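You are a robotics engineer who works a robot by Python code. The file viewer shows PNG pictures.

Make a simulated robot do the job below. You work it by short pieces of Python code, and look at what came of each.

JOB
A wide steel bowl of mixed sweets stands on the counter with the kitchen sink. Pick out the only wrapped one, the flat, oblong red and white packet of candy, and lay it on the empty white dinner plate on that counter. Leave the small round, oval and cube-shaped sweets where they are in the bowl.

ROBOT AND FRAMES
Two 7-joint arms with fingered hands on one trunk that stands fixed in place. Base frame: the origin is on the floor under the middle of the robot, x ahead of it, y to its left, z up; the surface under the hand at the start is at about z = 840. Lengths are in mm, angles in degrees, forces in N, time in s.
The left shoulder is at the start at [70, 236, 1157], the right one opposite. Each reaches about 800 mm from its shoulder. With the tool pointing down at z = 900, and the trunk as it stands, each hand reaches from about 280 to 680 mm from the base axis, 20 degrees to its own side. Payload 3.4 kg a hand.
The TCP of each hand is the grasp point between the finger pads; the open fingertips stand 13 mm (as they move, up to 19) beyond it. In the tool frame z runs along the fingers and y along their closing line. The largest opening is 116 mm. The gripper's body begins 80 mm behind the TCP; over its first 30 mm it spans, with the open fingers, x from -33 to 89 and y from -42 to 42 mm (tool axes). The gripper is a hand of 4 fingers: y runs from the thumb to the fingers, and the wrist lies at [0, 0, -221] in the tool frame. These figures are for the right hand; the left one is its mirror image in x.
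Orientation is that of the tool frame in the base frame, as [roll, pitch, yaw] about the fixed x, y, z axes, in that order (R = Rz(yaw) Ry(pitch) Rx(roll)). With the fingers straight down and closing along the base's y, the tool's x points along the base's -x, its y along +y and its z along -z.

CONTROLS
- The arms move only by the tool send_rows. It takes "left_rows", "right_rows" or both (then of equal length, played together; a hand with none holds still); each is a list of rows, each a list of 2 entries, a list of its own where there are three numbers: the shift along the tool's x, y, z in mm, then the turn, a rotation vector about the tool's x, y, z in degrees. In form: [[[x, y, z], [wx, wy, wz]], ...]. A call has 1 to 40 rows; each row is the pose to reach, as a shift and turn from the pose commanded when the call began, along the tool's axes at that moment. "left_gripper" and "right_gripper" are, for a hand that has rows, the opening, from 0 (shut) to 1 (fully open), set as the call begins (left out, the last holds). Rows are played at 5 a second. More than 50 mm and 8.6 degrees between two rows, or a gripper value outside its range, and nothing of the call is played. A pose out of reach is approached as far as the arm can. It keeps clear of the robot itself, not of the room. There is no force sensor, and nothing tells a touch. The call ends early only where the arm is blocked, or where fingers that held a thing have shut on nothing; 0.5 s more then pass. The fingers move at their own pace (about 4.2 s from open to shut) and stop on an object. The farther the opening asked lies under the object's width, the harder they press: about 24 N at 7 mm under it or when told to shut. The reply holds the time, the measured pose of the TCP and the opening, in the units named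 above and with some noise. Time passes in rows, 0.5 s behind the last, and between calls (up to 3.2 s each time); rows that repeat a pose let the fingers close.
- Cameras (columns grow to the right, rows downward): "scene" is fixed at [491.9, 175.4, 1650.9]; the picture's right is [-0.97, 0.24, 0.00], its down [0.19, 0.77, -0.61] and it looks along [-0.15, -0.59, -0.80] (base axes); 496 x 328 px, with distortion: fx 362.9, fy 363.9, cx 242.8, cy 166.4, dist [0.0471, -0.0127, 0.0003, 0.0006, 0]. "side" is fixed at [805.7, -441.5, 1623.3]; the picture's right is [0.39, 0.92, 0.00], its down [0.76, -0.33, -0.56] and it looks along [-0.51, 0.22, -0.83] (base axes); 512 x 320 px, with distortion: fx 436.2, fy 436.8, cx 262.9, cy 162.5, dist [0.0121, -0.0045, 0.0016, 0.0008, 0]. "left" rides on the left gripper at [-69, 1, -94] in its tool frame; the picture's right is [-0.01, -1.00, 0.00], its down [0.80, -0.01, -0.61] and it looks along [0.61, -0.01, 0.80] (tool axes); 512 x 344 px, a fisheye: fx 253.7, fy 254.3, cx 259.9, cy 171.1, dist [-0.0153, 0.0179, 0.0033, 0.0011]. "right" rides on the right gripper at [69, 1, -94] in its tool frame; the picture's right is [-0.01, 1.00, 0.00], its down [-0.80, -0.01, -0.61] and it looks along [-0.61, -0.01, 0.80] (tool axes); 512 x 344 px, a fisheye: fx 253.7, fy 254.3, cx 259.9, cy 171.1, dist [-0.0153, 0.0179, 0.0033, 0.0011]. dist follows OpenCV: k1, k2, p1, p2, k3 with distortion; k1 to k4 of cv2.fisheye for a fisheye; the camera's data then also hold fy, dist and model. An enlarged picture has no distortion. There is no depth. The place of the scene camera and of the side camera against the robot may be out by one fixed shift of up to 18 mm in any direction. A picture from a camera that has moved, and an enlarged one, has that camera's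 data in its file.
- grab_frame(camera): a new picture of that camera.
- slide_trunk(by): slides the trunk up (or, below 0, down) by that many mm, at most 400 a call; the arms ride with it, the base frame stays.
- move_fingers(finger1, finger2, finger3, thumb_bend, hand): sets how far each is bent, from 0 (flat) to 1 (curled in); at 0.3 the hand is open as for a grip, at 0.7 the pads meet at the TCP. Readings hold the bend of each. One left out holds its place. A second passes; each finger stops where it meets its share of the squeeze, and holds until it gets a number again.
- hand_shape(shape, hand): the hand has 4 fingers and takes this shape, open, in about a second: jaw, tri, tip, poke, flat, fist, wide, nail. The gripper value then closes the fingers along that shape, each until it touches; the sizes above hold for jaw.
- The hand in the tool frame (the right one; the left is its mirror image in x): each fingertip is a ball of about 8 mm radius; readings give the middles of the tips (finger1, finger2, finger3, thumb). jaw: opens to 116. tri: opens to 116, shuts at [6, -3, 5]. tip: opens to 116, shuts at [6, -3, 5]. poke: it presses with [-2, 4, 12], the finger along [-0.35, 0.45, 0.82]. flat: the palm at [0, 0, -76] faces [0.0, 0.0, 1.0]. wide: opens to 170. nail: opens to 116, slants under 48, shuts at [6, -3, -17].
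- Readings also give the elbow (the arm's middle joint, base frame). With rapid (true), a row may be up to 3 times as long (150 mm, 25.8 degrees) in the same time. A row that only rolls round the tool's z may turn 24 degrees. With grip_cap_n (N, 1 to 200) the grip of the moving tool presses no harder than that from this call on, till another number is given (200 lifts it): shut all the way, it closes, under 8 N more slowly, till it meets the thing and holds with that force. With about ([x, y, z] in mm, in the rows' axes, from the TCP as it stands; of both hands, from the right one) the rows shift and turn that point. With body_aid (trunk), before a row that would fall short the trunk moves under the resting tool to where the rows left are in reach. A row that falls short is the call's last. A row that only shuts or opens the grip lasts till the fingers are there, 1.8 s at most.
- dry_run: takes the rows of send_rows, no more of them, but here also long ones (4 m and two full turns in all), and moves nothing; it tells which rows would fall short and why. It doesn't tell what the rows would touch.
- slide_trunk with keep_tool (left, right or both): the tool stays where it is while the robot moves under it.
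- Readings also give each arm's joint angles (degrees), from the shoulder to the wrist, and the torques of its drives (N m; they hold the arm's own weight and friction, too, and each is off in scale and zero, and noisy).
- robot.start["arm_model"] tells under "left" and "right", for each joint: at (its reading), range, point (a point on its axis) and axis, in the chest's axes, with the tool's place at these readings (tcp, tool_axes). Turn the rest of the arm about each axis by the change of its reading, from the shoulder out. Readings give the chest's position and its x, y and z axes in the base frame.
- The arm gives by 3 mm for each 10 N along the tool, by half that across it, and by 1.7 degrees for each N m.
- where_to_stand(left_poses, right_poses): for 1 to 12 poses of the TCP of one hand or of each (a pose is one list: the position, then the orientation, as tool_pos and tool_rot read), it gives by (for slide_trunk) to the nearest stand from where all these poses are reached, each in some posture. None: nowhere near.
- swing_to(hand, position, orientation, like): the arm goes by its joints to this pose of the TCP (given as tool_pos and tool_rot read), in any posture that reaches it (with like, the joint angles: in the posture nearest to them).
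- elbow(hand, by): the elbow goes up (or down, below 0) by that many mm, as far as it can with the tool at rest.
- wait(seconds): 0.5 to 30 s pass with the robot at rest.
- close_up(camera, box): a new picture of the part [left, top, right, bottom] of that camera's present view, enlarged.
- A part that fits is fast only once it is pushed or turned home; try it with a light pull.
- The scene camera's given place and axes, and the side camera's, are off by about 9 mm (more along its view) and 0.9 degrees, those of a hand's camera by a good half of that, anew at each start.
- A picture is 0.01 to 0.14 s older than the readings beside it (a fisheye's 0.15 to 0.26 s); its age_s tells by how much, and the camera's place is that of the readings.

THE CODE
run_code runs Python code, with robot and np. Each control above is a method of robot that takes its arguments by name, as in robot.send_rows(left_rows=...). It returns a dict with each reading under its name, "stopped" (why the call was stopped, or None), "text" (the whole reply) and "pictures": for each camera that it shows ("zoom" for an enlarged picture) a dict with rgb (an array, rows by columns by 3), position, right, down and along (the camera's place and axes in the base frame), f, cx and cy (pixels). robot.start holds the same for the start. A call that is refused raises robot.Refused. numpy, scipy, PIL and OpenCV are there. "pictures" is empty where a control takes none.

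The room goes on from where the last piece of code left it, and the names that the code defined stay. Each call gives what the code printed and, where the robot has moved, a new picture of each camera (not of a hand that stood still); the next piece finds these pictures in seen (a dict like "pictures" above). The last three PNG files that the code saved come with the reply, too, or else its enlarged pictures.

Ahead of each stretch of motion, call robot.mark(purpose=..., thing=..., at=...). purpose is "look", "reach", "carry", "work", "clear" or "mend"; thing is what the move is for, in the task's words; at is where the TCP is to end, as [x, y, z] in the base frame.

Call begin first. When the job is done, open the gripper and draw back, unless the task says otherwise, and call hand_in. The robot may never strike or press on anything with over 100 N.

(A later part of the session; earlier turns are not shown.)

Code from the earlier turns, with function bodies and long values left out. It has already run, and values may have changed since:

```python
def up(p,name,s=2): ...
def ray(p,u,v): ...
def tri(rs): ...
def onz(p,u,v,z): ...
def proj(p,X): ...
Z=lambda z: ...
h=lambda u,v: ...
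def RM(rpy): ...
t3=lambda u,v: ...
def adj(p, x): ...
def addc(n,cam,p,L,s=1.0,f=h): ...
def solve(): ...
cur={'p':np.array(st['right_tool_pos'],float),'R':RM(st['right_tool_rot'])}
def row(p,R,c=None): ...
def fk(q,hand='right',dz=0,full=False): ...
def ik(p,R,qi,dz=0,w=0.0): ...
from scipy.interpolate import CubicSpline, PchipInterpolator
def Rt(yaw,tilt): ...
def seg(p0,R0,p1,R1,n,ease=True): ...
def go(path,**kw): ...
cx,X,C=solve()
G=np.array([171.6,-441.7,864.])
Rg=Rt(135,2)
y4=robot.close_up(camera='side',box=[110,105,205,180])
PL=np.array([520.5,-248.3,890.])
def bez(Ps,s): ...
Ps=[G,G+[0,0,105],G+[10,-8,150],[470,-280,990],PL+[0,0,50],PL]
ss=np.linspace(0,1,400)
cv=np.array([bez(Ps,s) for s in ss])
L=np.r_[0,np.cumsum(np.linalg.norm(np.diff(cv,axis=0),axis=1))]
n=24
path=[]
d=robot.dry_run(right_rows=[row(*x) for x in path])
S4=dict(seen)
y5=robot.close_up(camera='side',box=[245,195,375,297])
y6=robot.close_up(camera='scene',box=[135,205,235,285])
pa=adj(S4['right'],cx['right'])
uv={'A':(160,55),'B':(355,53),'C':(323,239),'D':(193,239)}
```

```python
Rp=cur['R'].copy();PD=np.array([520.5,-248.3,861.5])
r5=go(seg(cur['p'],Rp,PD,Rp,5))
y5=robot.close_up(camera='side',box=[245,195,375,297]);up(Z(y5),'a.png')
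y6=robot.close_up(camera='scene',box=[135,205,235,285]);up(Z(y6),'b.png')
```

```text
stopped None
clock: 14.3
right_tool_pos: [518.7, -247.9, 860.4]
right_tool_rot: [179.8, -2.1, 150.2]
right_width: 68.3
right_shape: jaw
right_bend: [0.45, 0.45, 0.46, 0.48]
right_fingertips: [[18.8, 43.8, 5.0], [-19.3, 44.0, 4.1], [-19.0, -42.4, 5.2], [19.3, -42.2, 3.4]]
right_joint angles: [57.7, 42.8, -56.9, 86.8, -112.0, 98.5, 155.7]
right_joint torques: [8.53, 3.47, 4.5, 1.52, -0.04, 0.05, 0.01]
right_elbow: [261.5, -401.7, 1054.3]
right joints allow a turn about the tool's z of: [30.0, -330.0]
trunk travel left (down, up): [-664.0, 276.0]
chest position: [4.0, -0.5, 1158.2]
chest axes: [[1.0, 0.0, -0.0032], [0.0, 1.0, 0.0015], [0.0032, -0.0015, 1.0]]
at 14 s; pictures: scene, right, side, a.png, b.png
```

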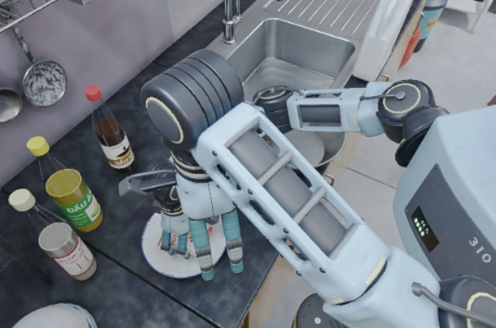

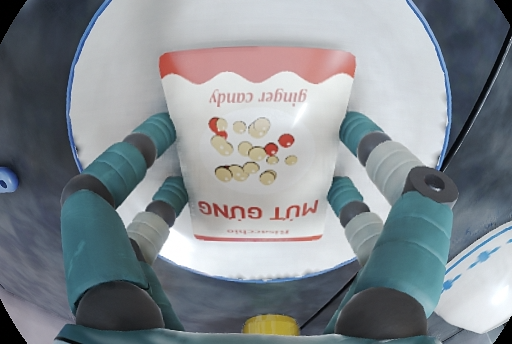

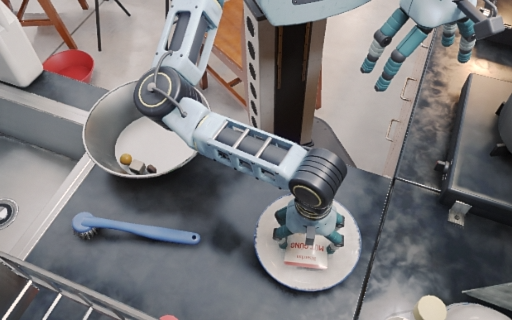

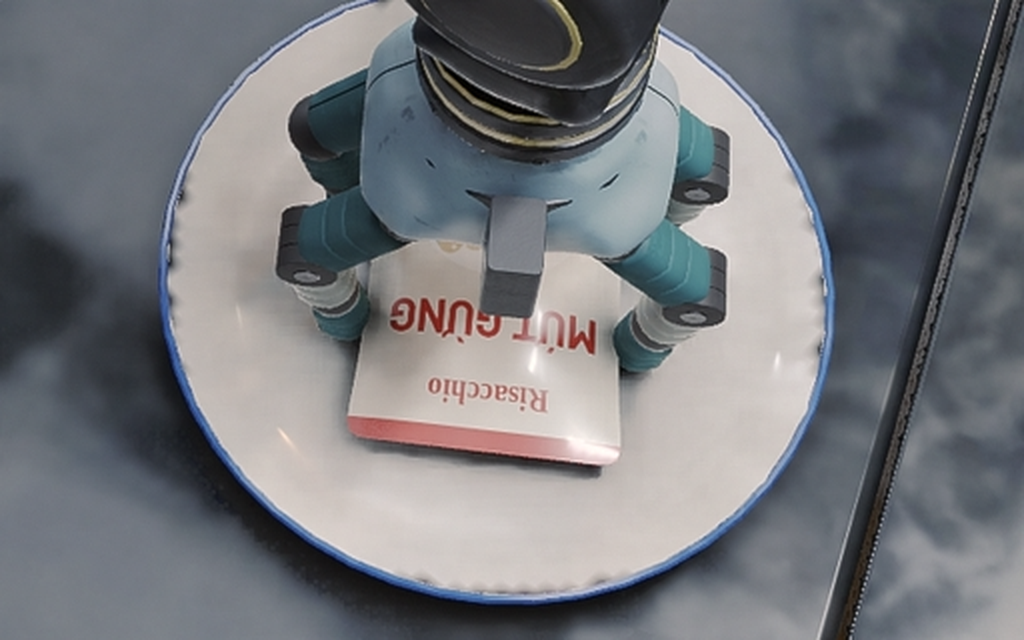

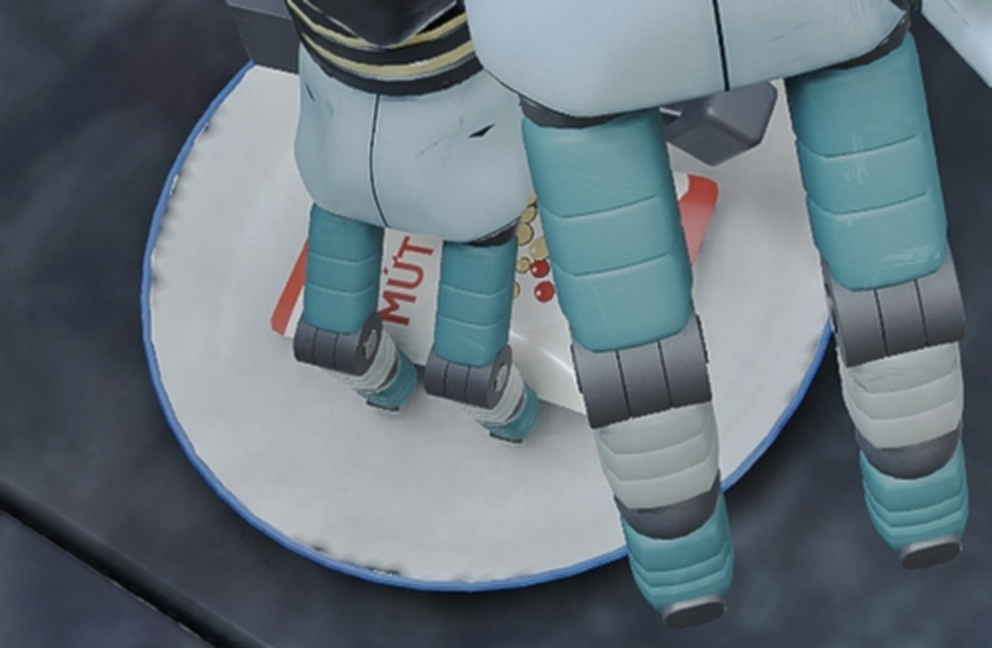

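```python
E=np.array([490,-295,1000.])
n=8
path=[(bez([PD,PD+[0,0,90],E],.5-.5*np.cos(np.pi*i/n)),Rp) for i in range(1,n+1)]
d=robot.dry_run(right_rows=[row(*x) for x in path]);print(d['text'])
if 'every row' in d['text']:
    robot.mark(purpose='clear',thing='red and white packet of candy',at=E.tolist())
    r6=go([(PD,Rp)],right_gripper=0.82)
    if r6['right_width']>85:
        r7=go(path,right_gripper=1.0)
    y5=robot.close_up(camera='side',box=[245,185,375,297]);up(Z(y5),'a.png')
    y6=robot.close_up(camera='side',box=[70,70,230,190]);up(Z(y6),'b.png')
```

```text
every row is in reach
right fingertips at the last pose, as now bent (base frame): [[494.0, -247.0, 995.0], [527.0, -266.0, 994.0], [484.0, -341.0, 994.0], [451.0, -321.0, 996.0]]
stopped None
clock: 15.4
right_tool_pos: [518.6, -248.1, 860.2]
right_tool_rot: [179.9, -2.1, 150.2]
right_width: 94.7
right_shape: jaw
right_bend: [0.37, 0.37, 0.37, 0.38]
right_fingertips: [[19.1, 55.3, 5.1], [-18.9, 56.1, 4.6], [-19.3, -55.8, 4.7], [18.3, -55.7, 3.9]]
right_joint angles: [57.7, 42.8, -56.9, 86.7, -112.1, 98.5, 155.6]
right_joint torques: [9.19, 2.38, 4.57, 1.49, -0.04, 0.09, 0.01]
right_elbow: [261.5, -401.7, 1054.3]
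right joints allow a turn about the tool's z of: [30.0, -330.0]
trunk travel left (down, up): [-664.0, 276.0]
chest position: [3.8, -0.4, 1158.1]
chest axes: [[1.0, 0.0, -0.0031], [0.0, 1.0, 0.0015], [0.0031, -0.0015, 1.0]]
stopped None
clock: 17.6
right_tool_pos: [488.9, -294.0, 999.0]
right_tool_rot: [179.8, -2.1, 150.2]
right_width: 115.9
right_shape: jaw
right_bend: [0.3, 0.3, 0.3, 0.3]
right_fingertips: [[19.3, 66.7, 5.6], [-19.1, 66.2, 4.7], [-19.0, -66.4, 5.6], [18.8, -67.0, 5.4]]
right_joint angles: [78.9, 56.1, -64.1, 95.1, -93.0, 107.7, 157.4]
right_joint torques: [8.08, 0.59, 5.08, 0.16, -0.12, 0.18, 0.02]
right_elbow: [242.6, -447.3, 1136.6]
right joints allow a turn about the tool's z of: [10.0, -330.0]
trunk travel left (down, up): [-664.0, 276.0]
chest position: [3.6, -2.5, 1157.3]
chest axes: [[1.0, 0.0, -0.003], [0.0, 1.0, 0.0017], [0.003, -0.0017, 1.0]]
at 18 s; pictures: scene, right, side, a.png, b.png
```

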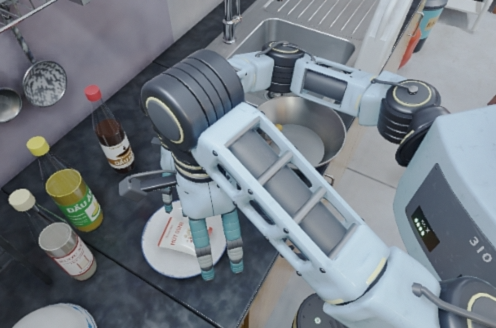

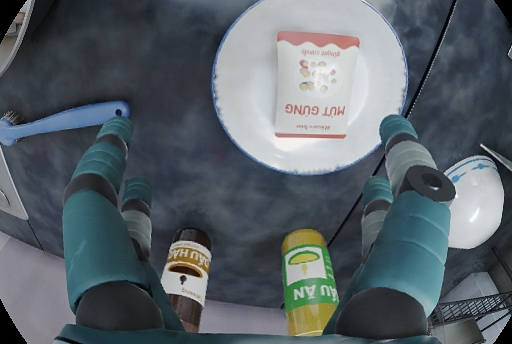

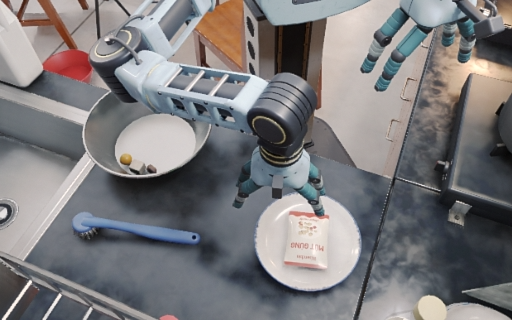

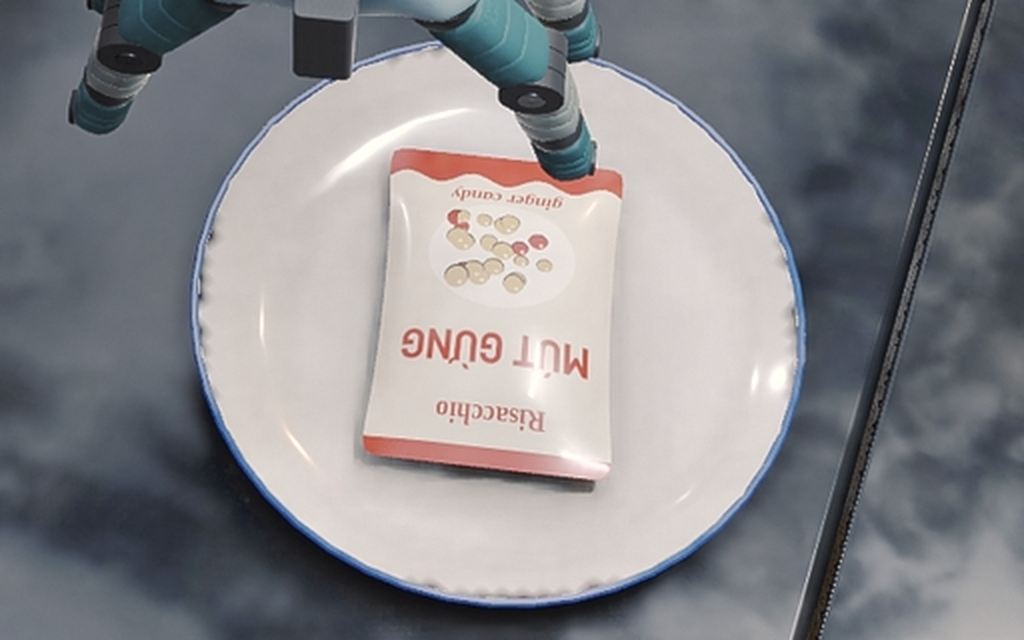

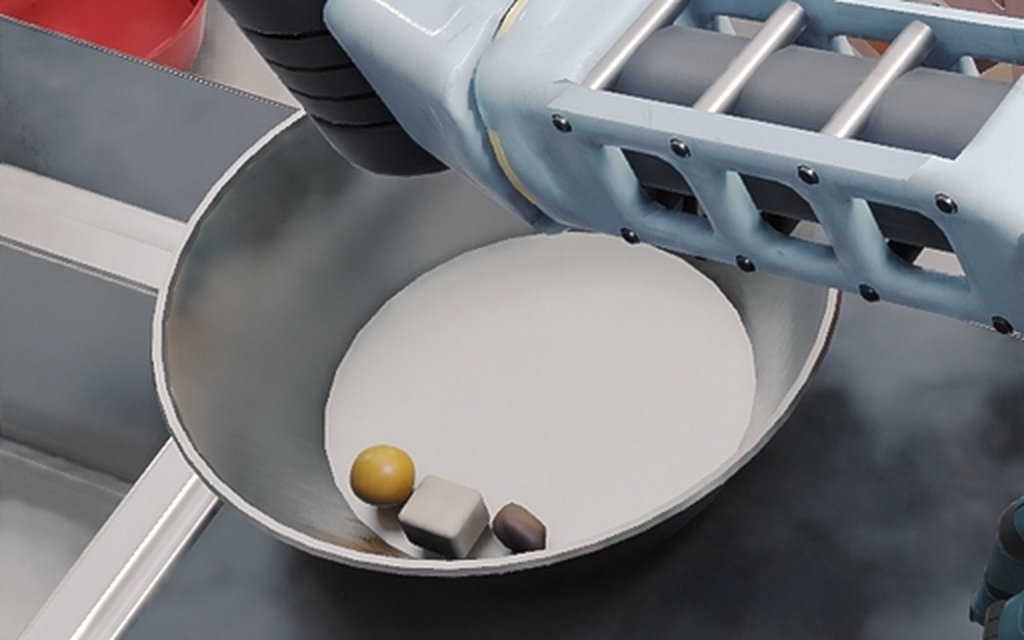

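Request:
hand_in()

```text
Handed in.
```

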